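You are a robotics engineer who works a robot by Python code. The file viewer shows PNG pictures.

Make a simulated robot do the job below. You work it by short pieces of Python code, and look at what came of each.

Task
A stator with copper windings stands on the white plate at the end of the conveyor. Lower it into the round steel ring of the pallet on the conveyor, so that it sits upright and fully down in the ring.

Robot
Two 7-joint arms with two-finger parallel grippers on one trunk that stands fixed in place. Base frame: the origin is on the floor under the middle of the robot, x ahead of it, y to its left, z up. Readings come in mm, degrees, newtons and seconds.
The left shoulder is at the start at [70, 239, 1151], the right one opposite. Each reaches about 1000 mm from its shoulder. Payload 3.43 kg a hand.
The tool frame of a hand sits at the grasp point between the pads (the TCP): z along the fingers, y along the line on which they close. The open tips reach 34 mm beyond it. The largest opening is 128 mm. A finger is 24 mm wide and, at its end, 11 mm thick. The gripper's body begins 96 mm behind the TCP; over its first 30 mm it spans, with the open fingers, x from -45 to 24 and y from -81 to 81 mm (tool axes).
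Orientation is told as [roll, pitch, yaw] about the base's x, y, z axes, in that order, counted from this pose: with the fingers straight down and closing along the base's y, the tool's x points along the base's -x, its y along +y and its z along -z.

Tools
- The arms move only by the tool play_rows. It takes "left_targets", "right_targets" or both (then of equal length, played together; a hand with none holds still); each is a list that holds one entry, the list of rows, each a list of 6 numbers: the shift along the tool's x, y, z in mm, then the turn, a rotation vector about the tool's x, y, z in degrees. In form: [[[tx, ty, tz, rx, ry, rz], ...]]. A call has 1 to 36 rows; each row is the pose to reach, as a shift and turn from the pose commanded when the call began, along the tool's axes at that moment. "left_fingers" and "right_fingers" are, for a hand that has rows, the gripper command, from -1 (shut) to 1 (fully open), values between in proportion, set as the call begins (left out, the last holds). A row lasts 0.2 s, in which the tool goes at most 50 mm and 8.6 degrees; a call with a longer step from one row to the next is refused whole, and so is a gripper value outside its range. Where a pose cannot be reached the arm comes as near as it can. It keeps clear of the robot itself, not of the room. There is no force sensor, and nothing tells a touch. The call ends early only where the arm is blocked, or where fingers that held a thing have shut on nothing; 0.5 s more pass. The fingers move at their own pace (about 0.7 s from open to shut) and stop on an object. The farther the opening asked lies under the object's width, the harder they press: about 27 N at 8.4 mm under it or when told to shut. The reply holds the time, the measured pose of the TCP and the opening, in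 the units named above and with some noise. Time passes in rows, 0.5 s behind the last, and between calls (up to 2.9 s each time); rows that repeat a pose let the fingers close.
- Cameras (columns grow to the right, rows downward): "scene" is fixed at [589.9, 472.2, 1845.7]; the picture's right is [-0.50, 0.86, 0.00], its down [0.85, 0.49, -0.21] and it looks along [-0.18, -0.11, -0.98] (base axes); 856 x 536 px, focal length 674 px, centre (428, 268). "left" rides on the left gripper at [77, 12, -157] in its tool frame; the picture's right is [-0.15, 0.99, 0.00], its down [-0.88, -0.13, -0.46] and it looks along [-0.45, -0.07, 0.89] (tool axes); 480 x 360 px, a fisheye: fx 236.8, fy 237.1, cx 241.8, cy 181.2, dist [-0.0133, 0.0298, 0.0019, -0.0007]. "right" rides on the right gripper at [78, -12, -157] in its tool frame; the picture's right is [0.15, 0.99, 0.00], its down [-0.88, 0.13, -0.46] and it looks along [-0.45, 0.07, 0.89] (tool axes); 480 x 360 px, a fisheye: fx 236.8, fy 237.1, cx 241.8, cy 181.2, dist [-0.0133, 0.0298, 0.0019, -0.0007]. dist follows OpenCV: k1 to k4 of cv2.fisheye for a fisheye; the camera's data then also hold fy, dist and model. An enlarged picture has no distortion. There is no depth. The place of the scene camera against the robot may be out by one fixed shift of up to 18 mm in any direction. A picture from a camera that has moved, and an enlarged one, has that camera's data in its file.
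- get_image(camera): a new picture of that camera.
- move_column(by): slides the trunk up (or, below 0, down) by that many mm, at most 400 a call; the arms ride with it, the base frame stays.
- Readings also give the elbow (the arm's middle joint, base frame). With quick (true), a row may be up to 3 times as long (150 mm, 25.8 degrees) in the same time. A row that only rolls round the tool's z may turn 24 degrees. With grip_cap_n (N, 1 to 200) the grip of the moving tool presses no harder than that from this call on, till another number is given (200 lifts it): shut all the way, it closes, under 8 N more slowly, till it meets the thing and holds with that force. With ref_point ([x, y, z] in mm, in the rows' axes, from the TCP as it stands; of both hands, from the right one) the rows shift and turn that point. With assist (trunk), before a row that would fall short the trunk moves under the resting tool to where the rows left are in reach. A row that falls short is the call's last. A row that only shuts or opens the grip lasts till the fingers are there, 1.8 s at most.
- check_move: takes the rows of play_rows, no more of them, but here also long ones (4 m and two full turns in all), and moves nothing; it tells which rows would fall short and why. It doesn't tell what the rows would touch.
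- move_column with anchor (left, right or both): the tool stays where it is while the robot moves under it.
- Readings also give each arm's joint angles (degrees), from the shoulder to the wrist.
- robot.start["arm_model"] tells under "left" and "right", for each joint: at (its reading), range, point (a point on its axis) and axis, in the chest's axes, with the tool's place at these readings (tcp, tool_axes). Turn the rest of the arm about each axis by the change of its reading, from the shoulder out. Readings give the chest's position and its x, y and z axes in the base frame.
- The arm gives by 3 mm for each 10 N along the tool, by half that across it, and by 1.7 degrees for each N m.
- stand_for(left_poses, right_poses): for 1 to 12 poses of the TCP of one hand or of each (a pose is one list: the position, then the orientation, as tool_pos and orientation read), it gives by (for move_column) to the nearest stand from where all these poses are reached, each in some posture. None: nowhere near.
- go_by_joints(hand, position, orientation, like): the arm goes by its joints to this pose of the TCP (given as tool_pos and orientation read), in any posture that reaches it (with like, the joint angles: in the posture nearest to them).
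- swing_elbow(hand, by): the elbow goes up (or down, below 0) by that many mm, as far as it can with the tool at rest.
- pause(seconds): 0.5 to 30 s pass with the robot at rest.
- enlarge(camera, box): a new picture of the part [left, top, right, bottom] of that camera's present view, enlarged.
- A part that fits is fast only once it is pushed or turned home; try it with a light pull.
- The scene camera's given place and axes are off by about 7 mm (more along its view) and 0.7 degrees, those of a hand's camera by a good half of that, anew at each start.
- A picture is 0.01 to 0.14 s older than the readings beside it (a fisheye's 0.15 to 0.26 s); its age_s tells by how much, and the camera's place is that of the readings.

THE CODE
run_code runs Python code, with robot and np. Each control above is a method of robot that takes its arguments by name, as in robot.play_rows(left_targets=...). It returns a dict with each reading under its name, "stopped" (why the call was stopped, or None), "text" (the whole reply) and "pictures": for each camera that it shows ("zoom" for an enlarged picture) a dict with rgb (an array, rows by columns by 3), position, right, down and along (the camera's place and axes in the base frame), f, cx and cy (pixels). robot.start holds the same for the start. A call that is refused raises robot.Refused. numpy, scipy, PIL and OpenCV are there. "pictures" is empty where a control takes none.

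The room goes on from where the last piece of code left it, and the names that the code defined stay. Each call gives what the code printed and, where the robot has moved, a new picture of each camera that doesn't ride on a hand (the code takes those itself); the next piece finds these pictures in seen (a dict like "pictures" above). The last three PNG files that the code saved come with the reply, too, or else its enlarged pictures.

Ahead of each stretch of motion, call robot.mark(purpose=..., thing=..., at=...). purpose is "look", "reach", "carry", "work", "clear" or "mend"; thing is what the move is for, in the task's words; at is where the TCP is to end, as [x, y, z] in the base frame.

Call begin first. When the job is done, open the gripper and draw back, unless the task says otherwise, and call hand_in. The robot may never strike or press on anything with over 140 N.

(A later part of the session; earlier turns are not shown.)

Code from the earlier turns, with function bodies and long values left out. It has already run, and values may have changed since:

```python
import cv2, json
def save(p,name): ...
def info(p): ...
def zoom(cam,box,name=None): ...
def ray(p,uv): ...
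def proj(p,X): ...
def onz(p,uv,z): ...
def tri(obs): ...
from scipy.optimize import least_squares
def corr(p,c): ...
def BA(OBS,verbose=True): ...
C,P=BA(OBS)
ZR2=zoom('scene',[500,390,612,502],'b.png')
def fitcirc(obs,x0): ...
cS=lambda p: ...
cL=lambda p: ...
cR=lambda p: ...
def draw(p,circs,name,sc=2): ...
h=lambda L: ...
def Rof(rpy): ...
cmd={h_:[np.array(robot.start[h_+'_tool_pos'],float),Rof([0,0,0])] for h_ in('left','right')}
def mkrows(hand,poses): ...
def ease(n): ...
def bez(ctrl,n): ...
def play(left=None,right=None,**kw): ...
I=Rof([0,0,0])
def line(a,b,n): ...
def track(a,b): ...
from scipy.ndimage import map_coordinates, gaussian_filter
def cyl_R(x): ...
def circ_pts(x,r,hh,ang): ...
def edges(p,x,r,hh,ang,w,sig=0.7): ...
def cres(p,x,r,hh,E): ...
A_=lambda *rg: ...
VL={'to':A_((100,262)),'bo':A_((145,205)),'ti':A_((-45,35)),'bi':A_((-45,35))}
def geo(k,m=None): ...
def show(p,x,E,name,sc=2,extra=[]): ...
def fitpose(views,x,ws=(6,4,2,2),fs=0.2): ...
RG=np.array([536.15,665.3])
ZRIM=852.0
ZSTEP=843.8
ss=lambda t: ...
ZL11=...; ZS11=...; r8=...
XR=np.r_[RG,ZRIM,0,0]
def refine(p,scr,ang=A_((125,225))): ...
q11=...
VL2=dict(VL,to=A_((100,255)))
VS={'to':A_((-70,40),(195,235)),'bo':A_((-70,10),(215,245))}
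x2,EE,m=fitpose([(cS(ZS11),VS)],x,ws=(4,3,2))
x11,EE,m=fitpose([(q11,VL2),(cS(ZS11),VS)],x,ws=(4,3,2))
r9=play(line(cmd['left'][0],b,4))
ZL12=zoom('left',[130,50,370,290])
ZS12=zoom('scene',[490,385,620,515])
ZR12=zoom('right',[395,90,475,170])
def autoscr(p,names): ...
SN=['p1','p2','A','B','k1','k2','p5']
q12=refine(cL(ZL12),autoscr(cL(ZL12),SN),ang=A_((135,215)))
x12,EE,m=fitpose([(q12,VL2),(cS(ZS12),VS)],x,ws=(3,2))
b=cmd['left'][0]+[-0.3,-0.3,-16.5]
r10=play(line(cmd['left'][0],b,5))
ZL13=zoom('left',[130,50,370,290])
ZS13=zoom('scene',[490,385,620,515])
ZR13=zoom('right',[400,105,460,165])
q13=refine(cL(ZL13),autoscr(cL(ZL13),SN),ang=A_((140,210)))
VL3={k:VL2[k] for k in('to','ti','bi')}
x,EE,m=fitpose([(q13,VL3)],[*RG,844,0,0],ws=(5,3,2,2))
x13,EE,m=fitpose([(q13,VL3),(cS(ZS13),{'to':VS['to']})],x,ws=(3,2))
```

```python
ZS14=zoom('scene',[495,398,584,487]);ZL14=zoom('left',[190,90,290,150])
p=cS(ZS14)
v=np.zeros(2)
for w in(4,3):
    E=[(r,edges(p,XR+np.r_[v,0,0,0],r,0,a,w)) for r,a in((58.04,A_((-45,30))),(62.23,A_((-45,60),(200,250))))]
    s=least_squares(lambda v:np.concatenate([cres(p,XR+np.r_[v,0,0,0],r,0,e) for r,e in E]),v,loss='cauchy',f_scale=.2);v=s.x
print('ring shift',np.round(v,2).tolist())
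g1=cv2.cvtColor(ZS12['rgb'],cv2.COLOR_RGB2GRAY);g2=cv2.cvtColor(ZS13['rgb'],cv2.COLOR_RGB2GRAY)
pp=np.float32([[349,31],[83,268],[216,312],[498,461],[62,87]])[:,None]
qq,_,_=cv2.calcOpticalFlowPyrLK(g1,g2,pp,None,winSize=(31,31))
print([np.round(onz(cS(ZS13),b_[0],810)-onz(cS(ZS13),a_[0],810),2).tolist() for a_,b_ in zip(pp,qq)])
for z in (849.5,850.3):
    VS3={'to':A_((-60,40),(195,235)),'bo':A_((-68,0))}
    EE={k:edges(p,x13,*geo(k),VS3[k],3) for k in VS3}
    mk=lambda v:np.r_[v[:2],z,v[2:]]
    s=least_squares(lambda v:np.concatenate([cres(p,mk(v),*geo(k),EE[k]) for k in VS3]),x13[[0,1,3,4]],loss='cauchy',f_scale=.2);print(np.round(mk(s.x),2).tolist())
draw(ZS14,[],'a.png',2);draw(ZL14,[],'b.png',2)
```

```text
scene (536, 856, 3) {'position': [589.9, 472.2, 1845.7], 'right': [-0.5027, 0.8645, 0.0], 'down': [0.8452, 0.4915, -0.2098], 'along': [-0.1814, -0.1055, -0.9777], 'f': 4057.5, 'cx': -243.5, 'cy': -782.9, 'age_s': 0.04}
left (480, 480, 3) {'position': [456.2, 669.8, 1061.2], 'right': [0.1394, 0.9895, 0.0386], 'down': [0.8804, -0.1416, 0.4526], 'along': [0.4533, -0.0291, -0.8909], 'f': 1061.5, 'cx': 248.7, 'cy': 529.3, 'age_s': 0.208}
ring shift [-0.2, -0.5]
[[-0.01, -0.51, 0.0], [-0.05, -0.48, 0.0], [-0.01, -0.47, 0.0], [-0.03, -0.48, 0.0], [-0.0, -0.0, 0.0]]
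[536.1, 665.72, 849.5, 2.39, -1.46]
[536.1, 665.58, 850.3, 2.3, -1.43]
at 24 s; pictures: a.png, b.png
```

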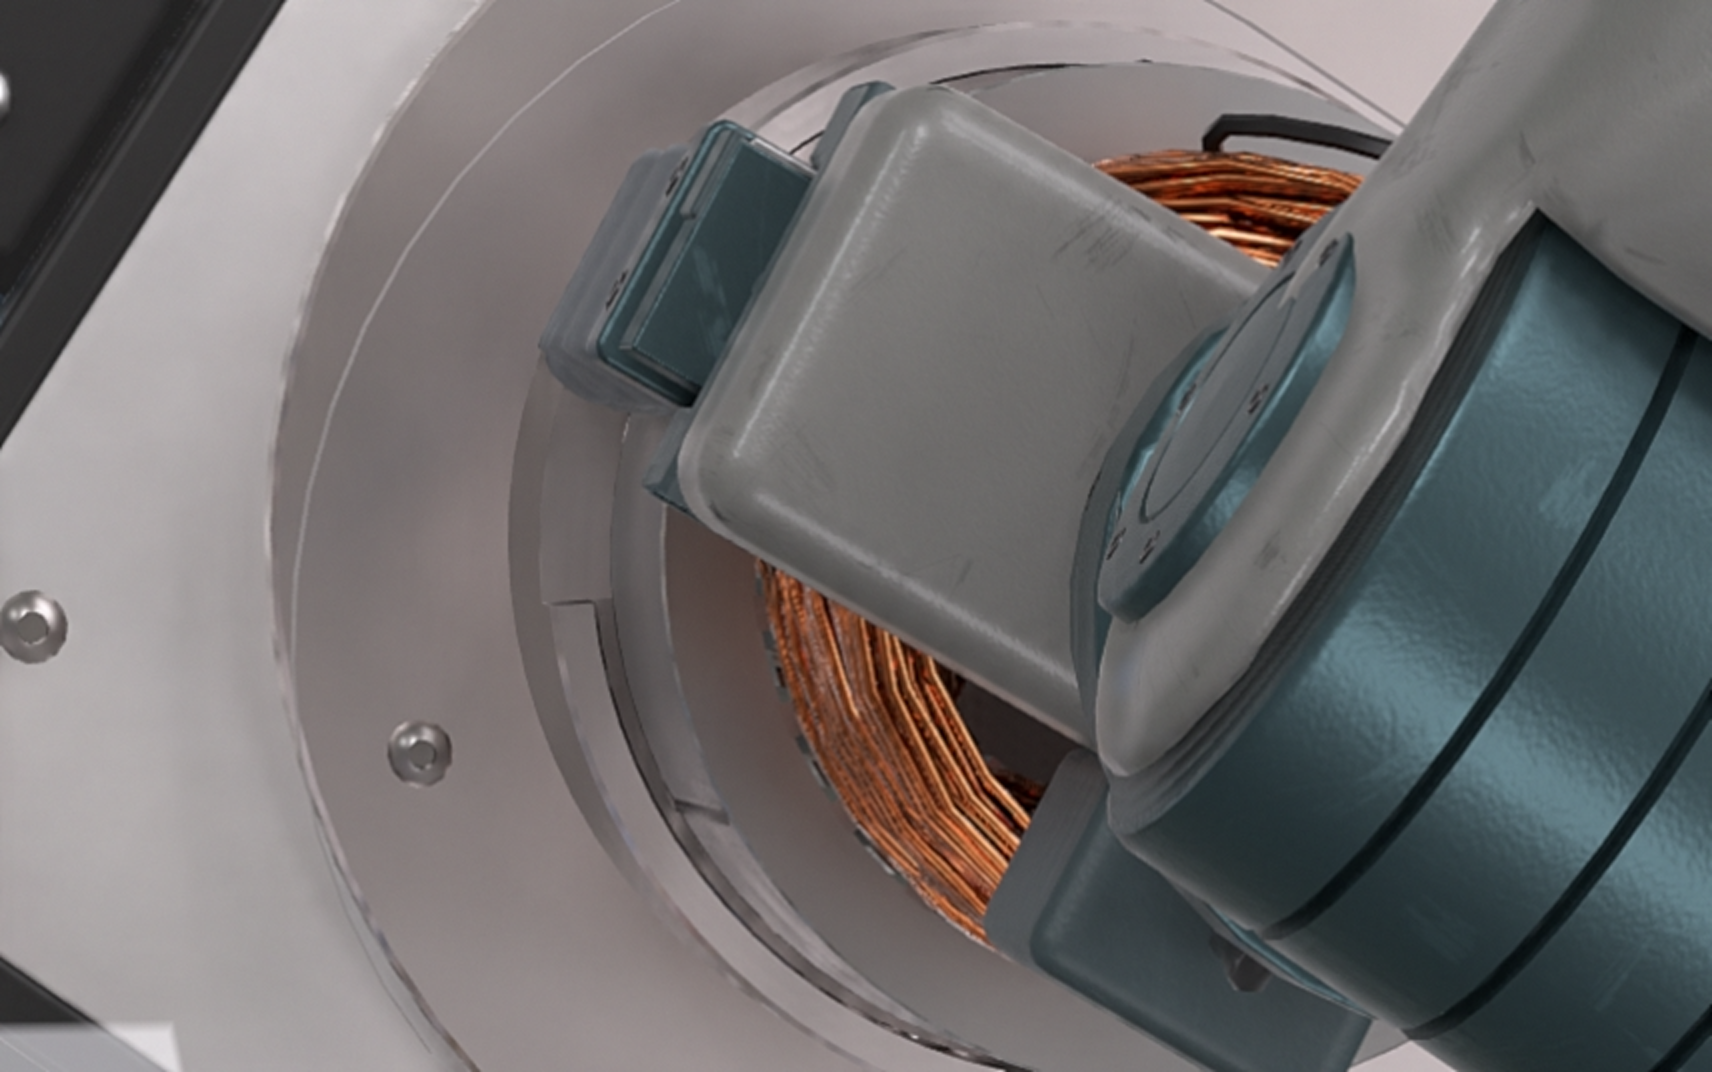

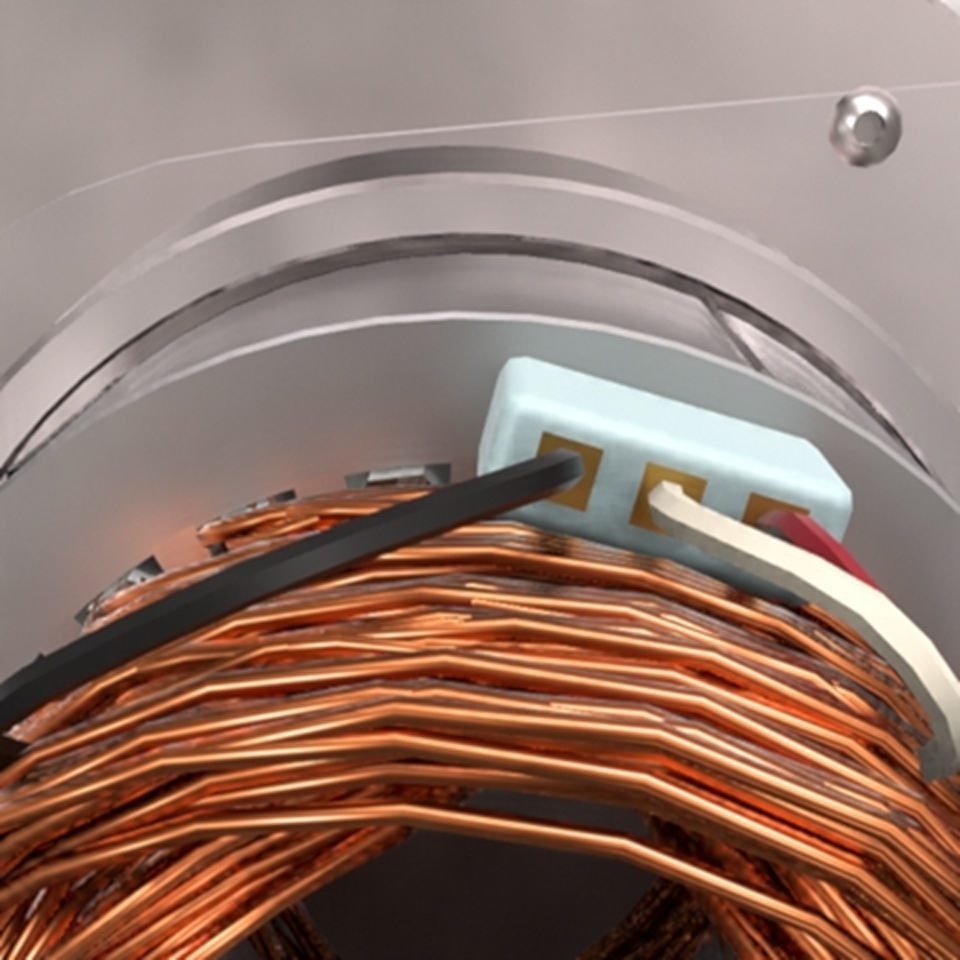

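```python
for n in('p1','p2','p3','p4','p5','A','B'): pass
b=np.array([534.0,665.2,901.0])
robot.mark(purpose='mend',thing='stator',at=b.tolist())
r11=play(line(cmd['left'][0],b,4))
def measure(x0,tp):
    global ZLm,ZSm,ZRm
    ZLm=robot.enlarge(camera='left',box=[130,50,370,290])['pictures']['zoom'];ZSm=robot.enlarge(camera='scene',box=[490,385,620,515])['pictures']['zoom'];ZRm=robot.enlarge(camera='right',box=[400,105,460,165])['pictures']['zoom']
    g2=cv2.cvtColor(ZSm['rgb'],cv2.COLOR_RGB2GRAY);qq,_,_=cv2.calcOpticalFlowPyrLK(g1,g2,pp,None,winSize=(31,31))
    sh=np.median([onz(cS(ZSm),b_[0],810)-onz(cS(ZSm),a_[0],810) for a_,b_ in zip(pp[:4],qq[:4])],0);print('pallet shift',np.round(sh,2).tolist())
    ps=cS(ZSm);ps['position']=ps['position']-sh
    q=refine(cL(ZLm),autoscr(cL(ZLm),['p1','p2','A','B','p5']),ang=A_((140,210)))
    x,EE,m=min((fitpose([(q,VL3)],np.array(x0)+[0,0,dz,dt,0],ws=(5,3,2,2)) for dz,dt in((0,0),(4,1))),key=lambda r:r[2]);print('left: off ring',np.round(x-[*RG,ZSTEP,0,0],2).tolist(),round(m,2),'rel TCP',x[:3]-tp)
    x,EE,m=fitpose([(q,VL3),(ps,{'to':VS['to']})],x,ws=(3,2));print('both: off ring',np.round(x-[*RG,ZSTEP,0,0],2).tolist(),round(m,2))
    show(q,x,EE[0],'a.png');show(ps,x,EE[1],'b.png',1.5);draw(ZRm,[],'c.png');return x
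x15=measure([*RG,846,0,-1],r11['left_tool_pos'])
```

```text
None t: 25.0
left_tool_pos: [533.0, 666.2, 904.5]
left_orientation: [1.0, -0.1, 0.2]
left_opening: 112.7
left_joint angles: [-47.9, 108.2, 31.4, 82.8, 103.6, -73.8, 2.9]
left_elbow: [201.1, 641.5, 1229.3]
right_tool_pos: [568.8, -108.7, 1090.2]
right_orientation: [19.8, -0.1, 0.0]
right_opening: 127.9
right_joint angles: [97.2, 38.2, -74.0, 105.3, -72.2, 89.1, -109.3]
right_elbow: [420.5, -479.5, 1203.2]
left joints allow a turn about the tool's z of: [170.0, -200.0]
trunk travel left (down, up): [-631.0, 309.0]
chest position: [6.7, 3.8, 1150.2]
chest axes: [[1.0, -0.0002, -0.0051], [0.0002, 1.0, -0.0033], [0.0051, 0.0033, 1.0]]
pallet shift [-0.09, -1.29, 0.0]
cam corr [0.16, 0.76, -0.18, 0.18, 0.45, 0.05] screw res px [ 0.1 -0.   0.1  0.  -0.2 -0.1  0.  -0.1  0.3 -0.2]
left: off ring [0.38, 0.83, 5.96, 1.34, -1.33] 0.07 rel TCP [  3.5  -0.1 -54.7]
both: off ring [-0.24, 0.84, 7.03, 1.36, -1.52] 0.14
at 25 s; pictures: scene, a.png, b.png, c.png
```

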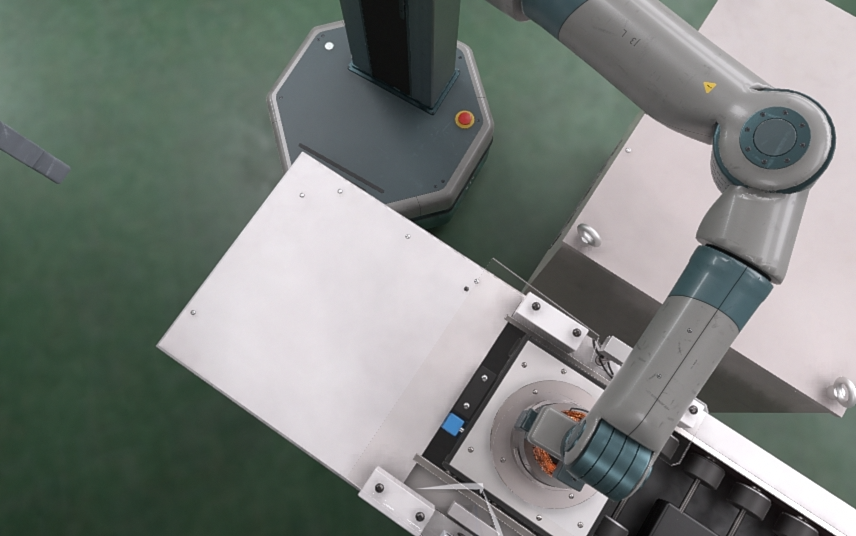

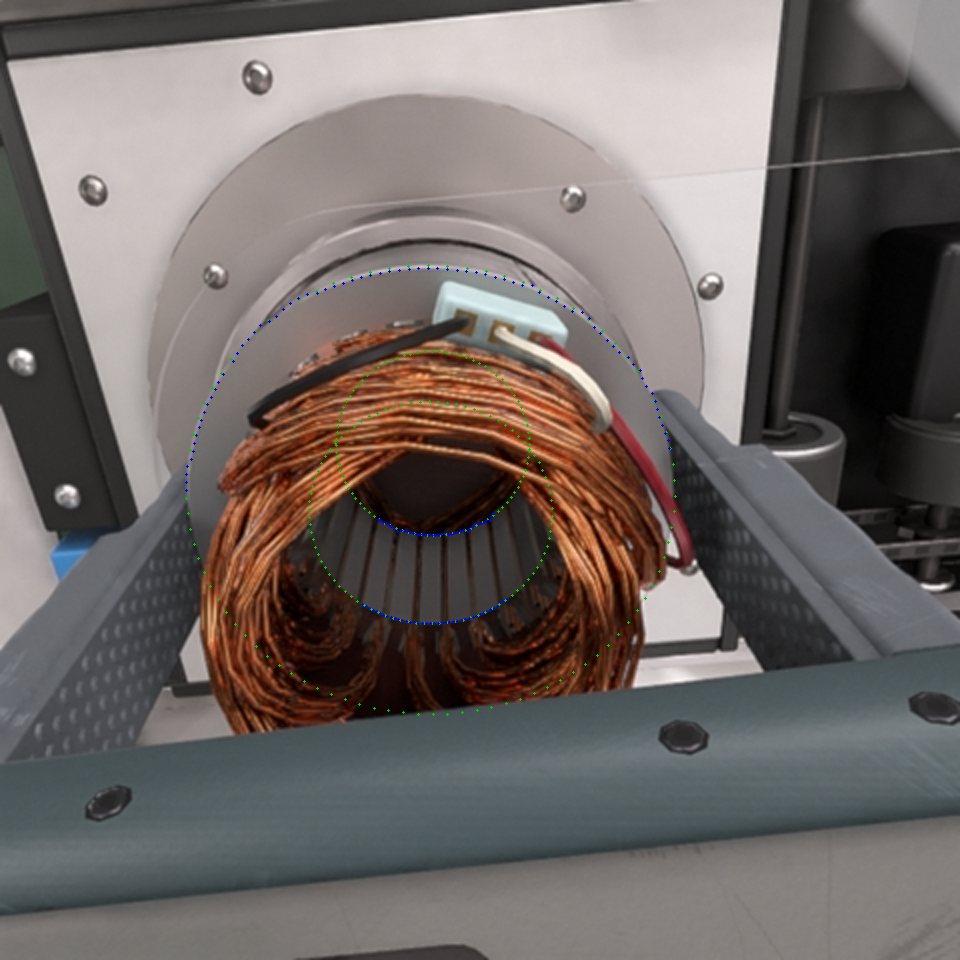

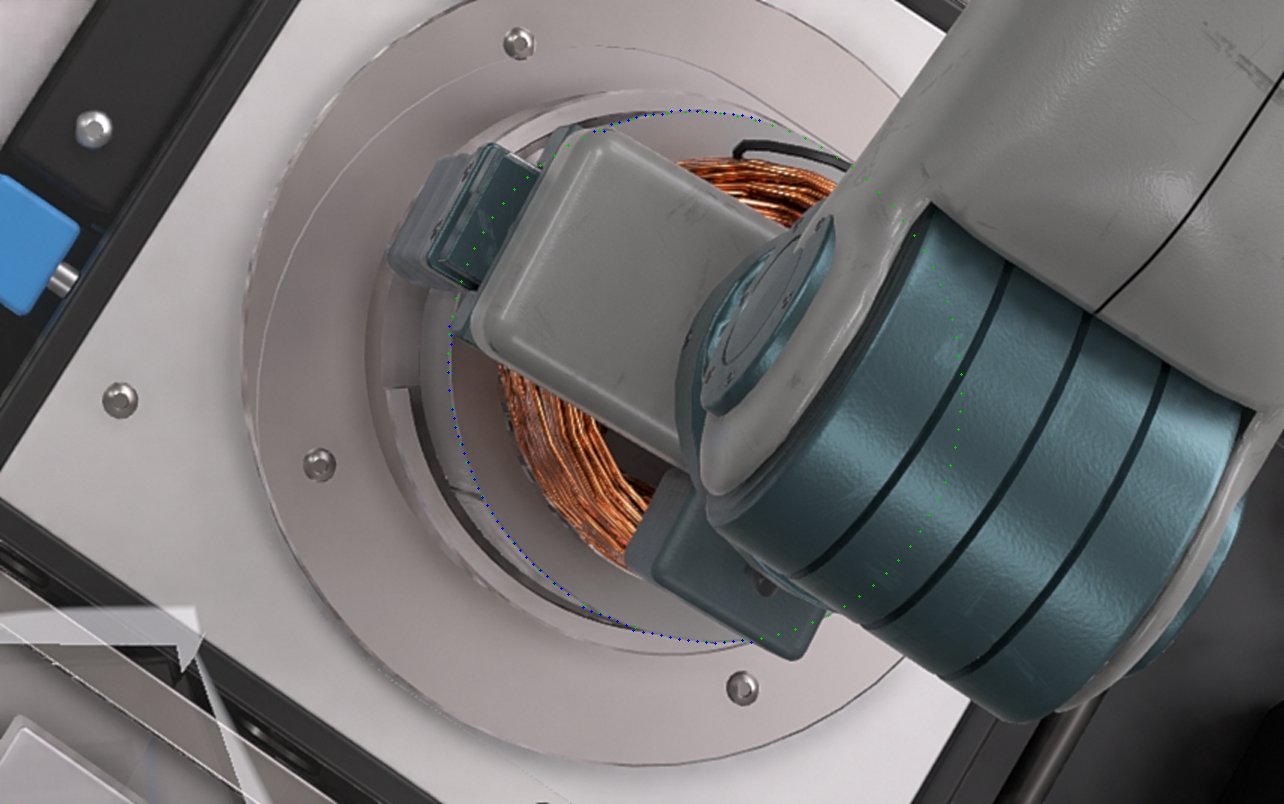

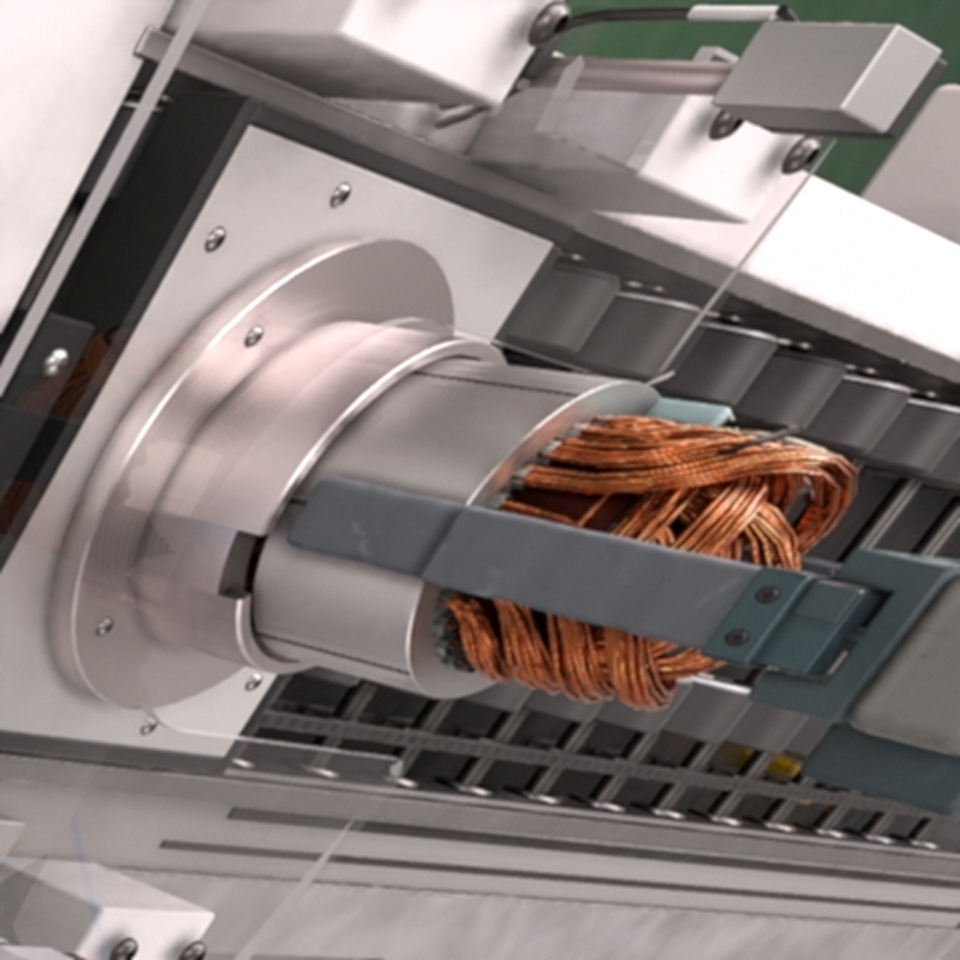

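```python
b=np.array([534.0,664.7,911.0])
robot.mark(purpose='mend',thing='stator',at=b.tolist())
r12=play(line(cmd['left'][0],b,3)+[(b,I)])
x16=measure([*RG,853,-0.5,-1.5],r12['left_tool_pos'])
```

```text
None t: 26.5
left_tool_pos: [534.4, 665.1, 911.8]
left_orientation: [-0.2, -0.1, 0.1]
left_opening: 113.0
left_joint angles: [-46.9, 108.0, 31.7, 82.6, 104.6, -75.1, 2.3]
left_elbow: [197.3, 642.2, 1230.4]
right_tool_pos: [568.8, -108.6, 1090.4]
right_orientation: [19.8, -0.1, 0.0]
right_opening: 127.9
right_joint angles: [97.2, 38.3, -73.9, 105.5, -72.1, 89.1, -109.3]
right_elbow: [420.5, -479.5, 1203.2]
left joints allow a turn about the tool's z of: [170.0, -200.0]
trunk travel left (down, up): [-631.0, 309.0]
chest position: [6.4, 5.5, 1150.2]
chest axes: [[1.0, 0.0001, -0.0058], [-0.0001, 1.0, -0.0041], [0.0058, 0.0041, 1.0]]
pallet shift [-0.12, -1.99, 0.0]
cam corr [1.22, 0.32, 0.96, 0.26, 0.17, -0.04] screw res px [ 0.1  0.  -0.1 -0.  -0.  -0.2  0.  -0.2  0.1 -0.2]
left: off ring [-0.11, -0.73, 9.07, -0.05, -4.21] 0.07 rel TCP [  1.6  -0.5 -58.9]
both: off ring [-0.09, -0.85, 9.0, -0.27, -4.12] 0.13
at 26 s; pictures: scene, a.png, b.png, c.png
```

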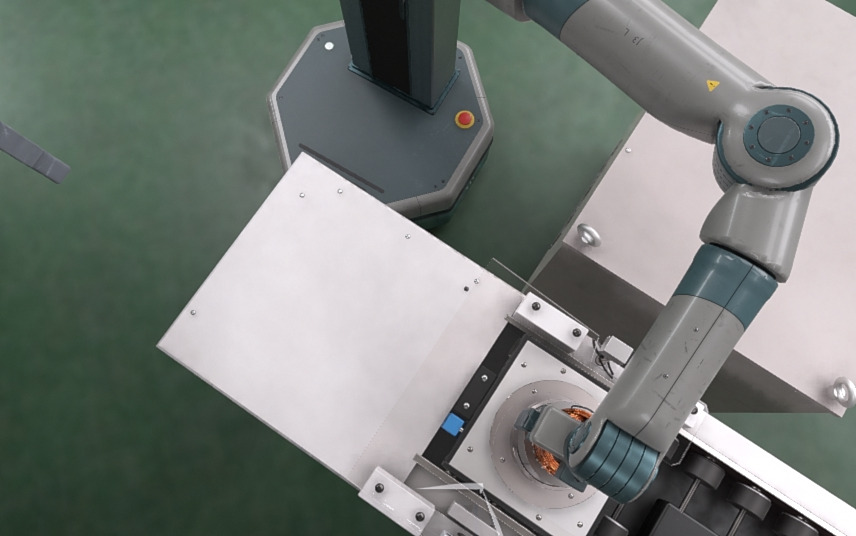

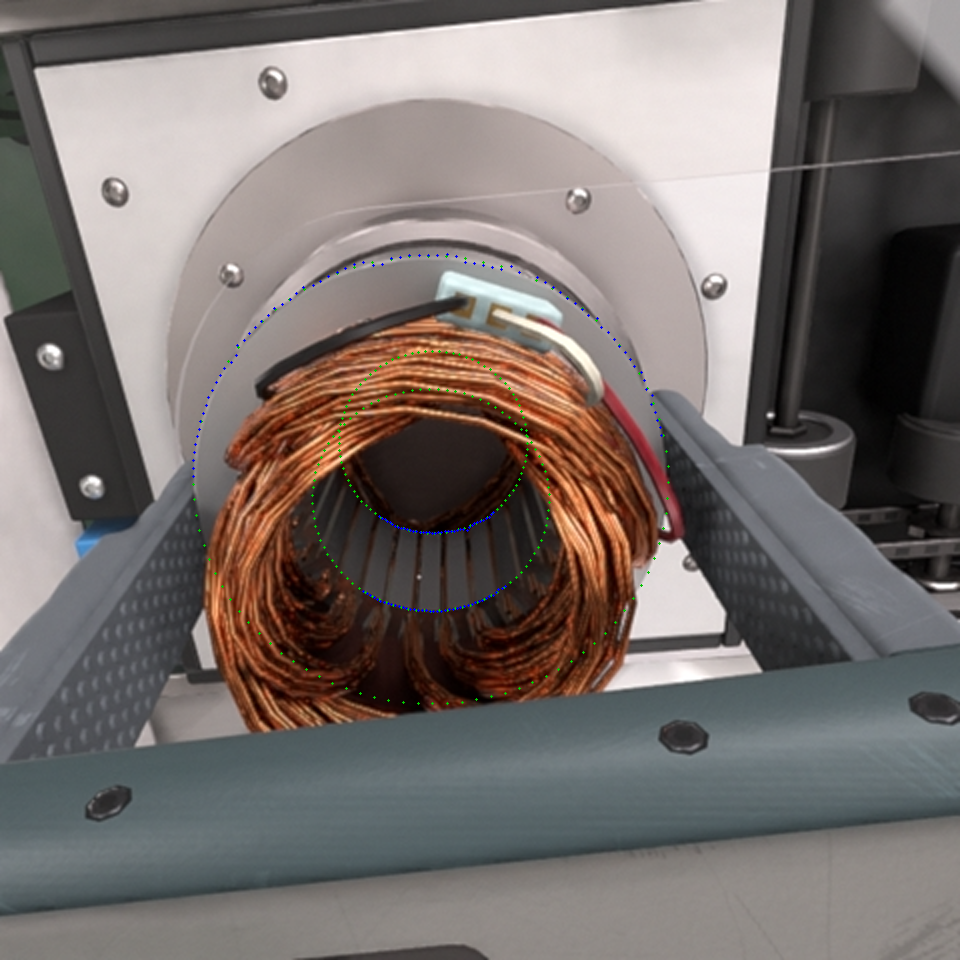

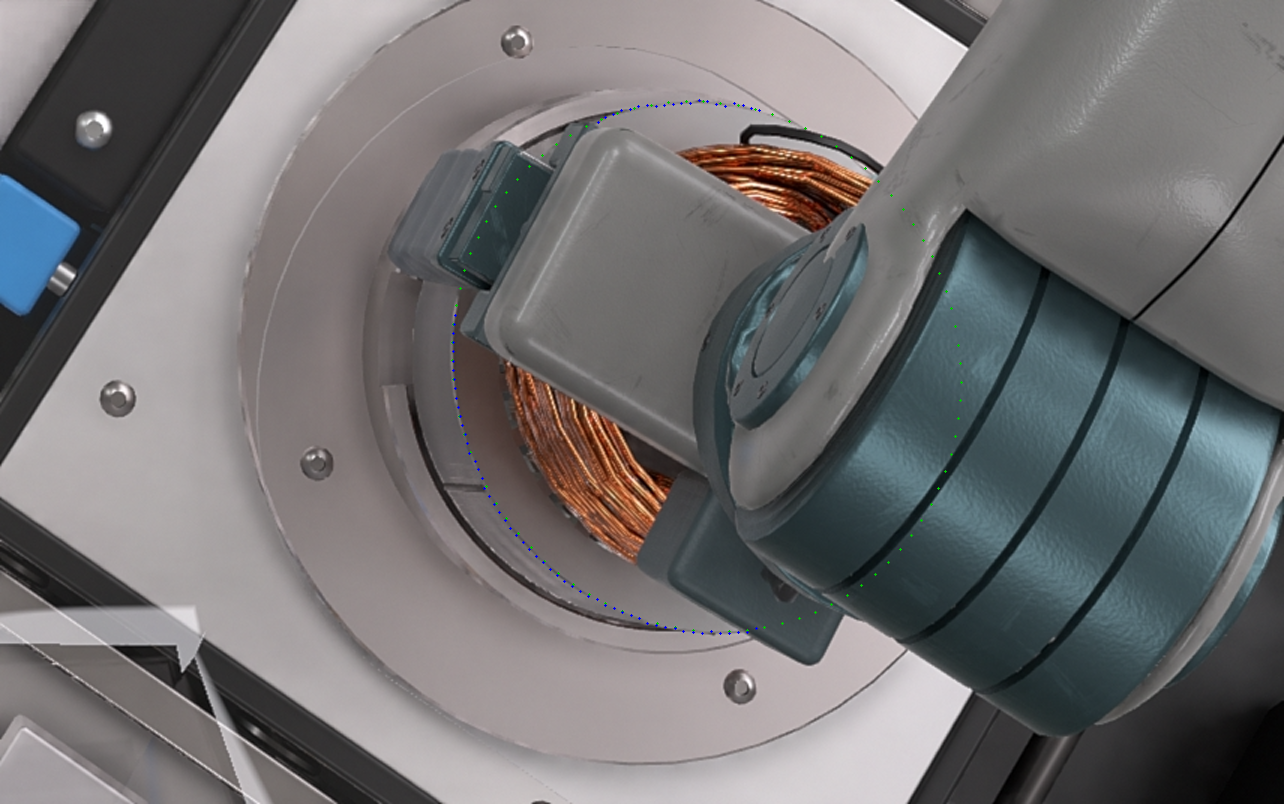

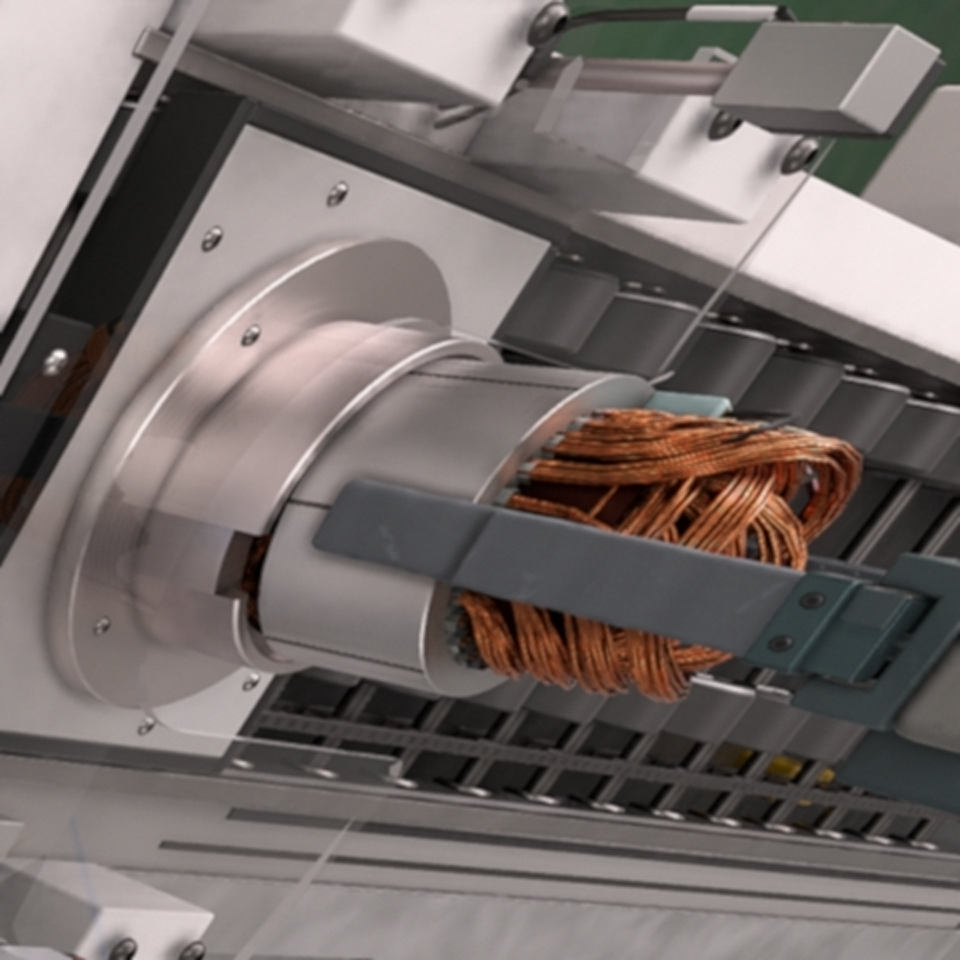

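```python
pl=[(np.array(p,float),I) for p in [(534.0,665.1,910.6),(534.0,665.4,909.4),(534.0,665.5,907.6),(534.1,665.5,905.6),(534.5,665.5,903.6),(535.0,665.5,902.0),(535.4,665.5,901.0)]]
robot.mark(purpose='carry',thing='stator',at=pl[-1][0].tolist())
r13=play(pl)
x17=measure([*RG,844,0,-1],r13['left_tool_pos'])
```

```text
None t: 28.1
left_tool_pos: [533.8, 664.7, 909.7]
left_orientation: [0.4, 0.2, 0.1]
left_opening: 113.0
left_joint angles: [-48.2, 108.7, 31.6, 81.6, 105.0, -74.4, 1.9]
left_elbow: [201.4, 641.7, 1233.2]
right_tool_pos: [568.0, -109.4, 1089.6]
right_orientation: [19.8, -0.1, 0.0]
right_opening: 127.9
right_joint angles: [97.1, 38.3, -74.0, 105.4, -72.2, 89.1, -109.4]
right_elbow: [420.7, -479.8, 1203.7]
left joints allow a turn about the tool's z of: [170.0, -200.0]
trunk travel left (down, up): [-631.0, 309.0]
chest position: [5.6, 2.8, 1150.6]
chest axes: [[1.0, 0.0003, -0.0038], [-0.0003, 1.0, -0.0023], [0.0038, 0.0023, 1.0]]
pallet shift [-0.12, -2.02, 0.0]
cam corr [1.23, 1.55, 0.5, 0.24, 0.26, 0.02] screw res px [ 0.  -0.2  0.1 -0.1 -0.1  0.  -0.2 -0.4  0.2 -0. ]
left: off ring [0.68, 0.32, 4.93, 0.43, -4.05] 0.08 rel TCP [  3.    0.9 -61. ]
both: off ring [0.6, 0.19, 5.03, 0.06, -3.96] 0.15
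at 28 s; pictures: scene, a.png, b.png, c.png
```

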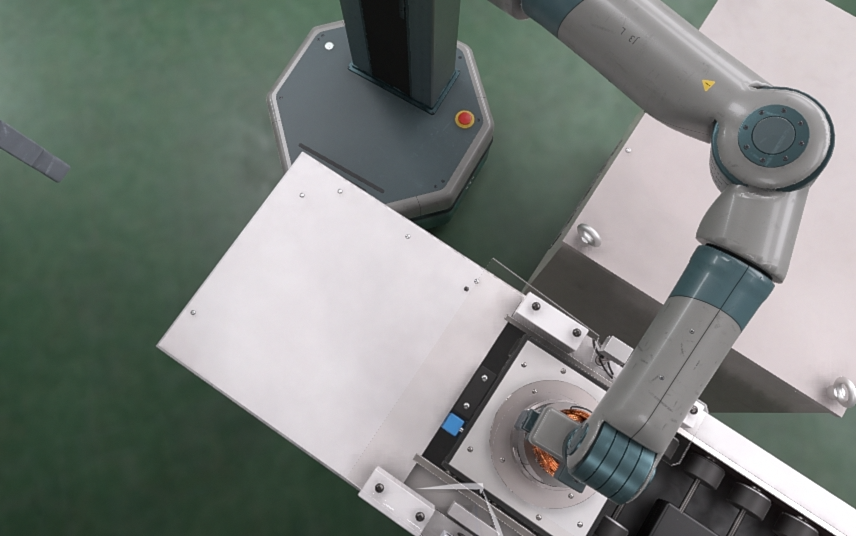

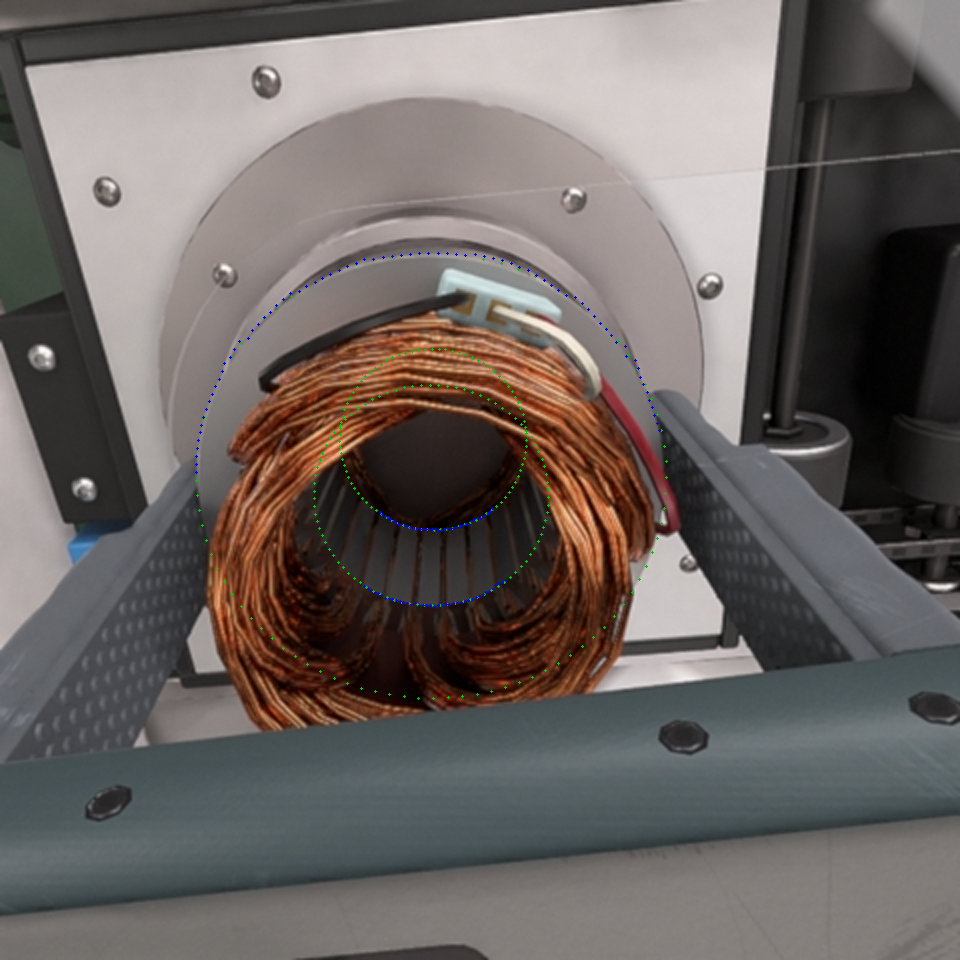

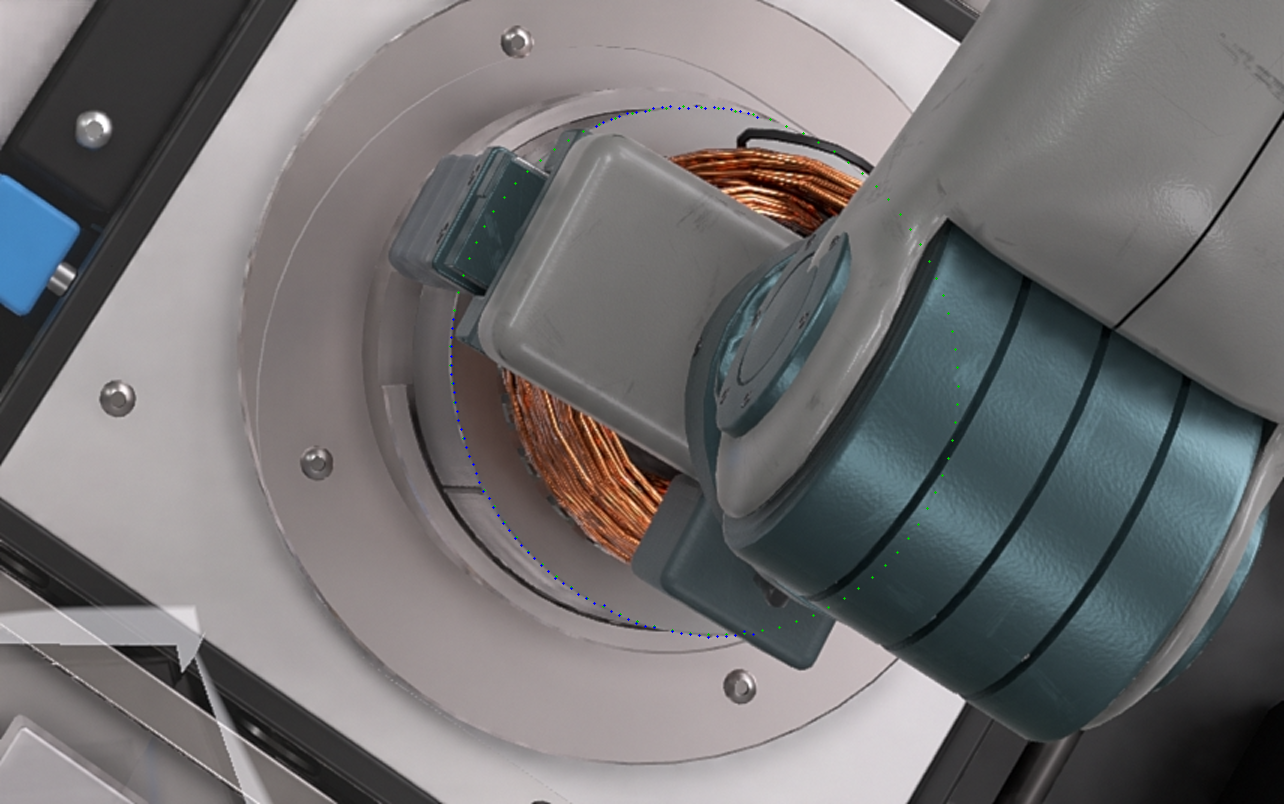

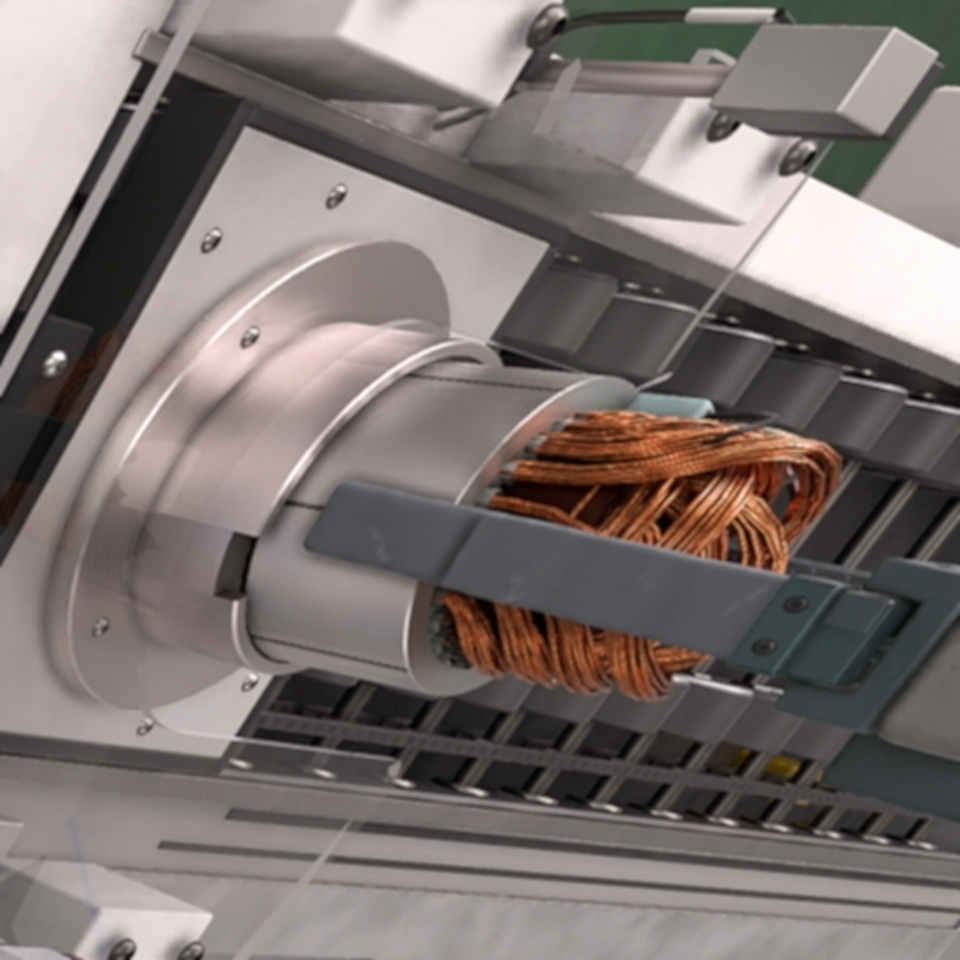

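```python
pl=[(np.array(p,float),I) for p in [(534.6,665.4,904.0),(533.5,665.3,908.0),(532.6,665.2,909.8),(532.3,665.2,909.8),(532.3,665.2,908.0),(532.3,665.2,905.0),(532.5,665.2,902.5)]]
robot.mark(purpose='mend',thing='stator',at=pl[-1][0].tolist())
r14=play(pl)
x18=measure([*RG,844,0,-2],r14['left_tool_pos'])
```

```text
None t: 29.8
left_tool_pos: [534.3, 664.5, 908.2]
left_orientation: [0.0, -0.2, 0.2]
left_opening: 112.9
left_joint angles: [-47.5, 108.2, 31.4, 82.4, 104.7, -74.3, 2.3]
left_elbow: [199.9, 637.5, 1234.0]
right_tool_pos: [567.6, -108.5, 1089.8]
right_orientation: [19.8, -0.1, 0.0]
right_opening: 127.9
right_joint angles: [97.2, 38.3, -73.9, 105.5, -72.2, 89.1, -109.3]
right_elbow: [422.0, -481.8, 1204.3]
left joints allow a turn about the tool's z of: [170.0, -200.0]
trunk travel left (down, up): [-631.0, 309.0]
chest position: [6.0, 4.5, 1149.8]
chest axes: [[1.0, -0.0002, -0.0058], [0.0002, 1.0, -0.0033], [0.0058, 0.0033, 1.0]]
pallet shift [-0.16, -2.53, 0.0]
cam corr [1.9, 1.27, -0.23, 0.35, 0.12, 0.02] screw res px [ 0.1 -0.3 -0.2 -0.1  0.1  0.1 -0.  -0.1  0.1 -0.1]
left: off ring [0.18, -0.77, 0.45, 0.02, -0.78] 0.08 rel TCP [  2.   0. -64.]
both: off ring [0.16, -0.81, 0.48, -0.15, -0.76] 0.12
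at 30 s; pictures: scene, a.png, b.png, c.png
```

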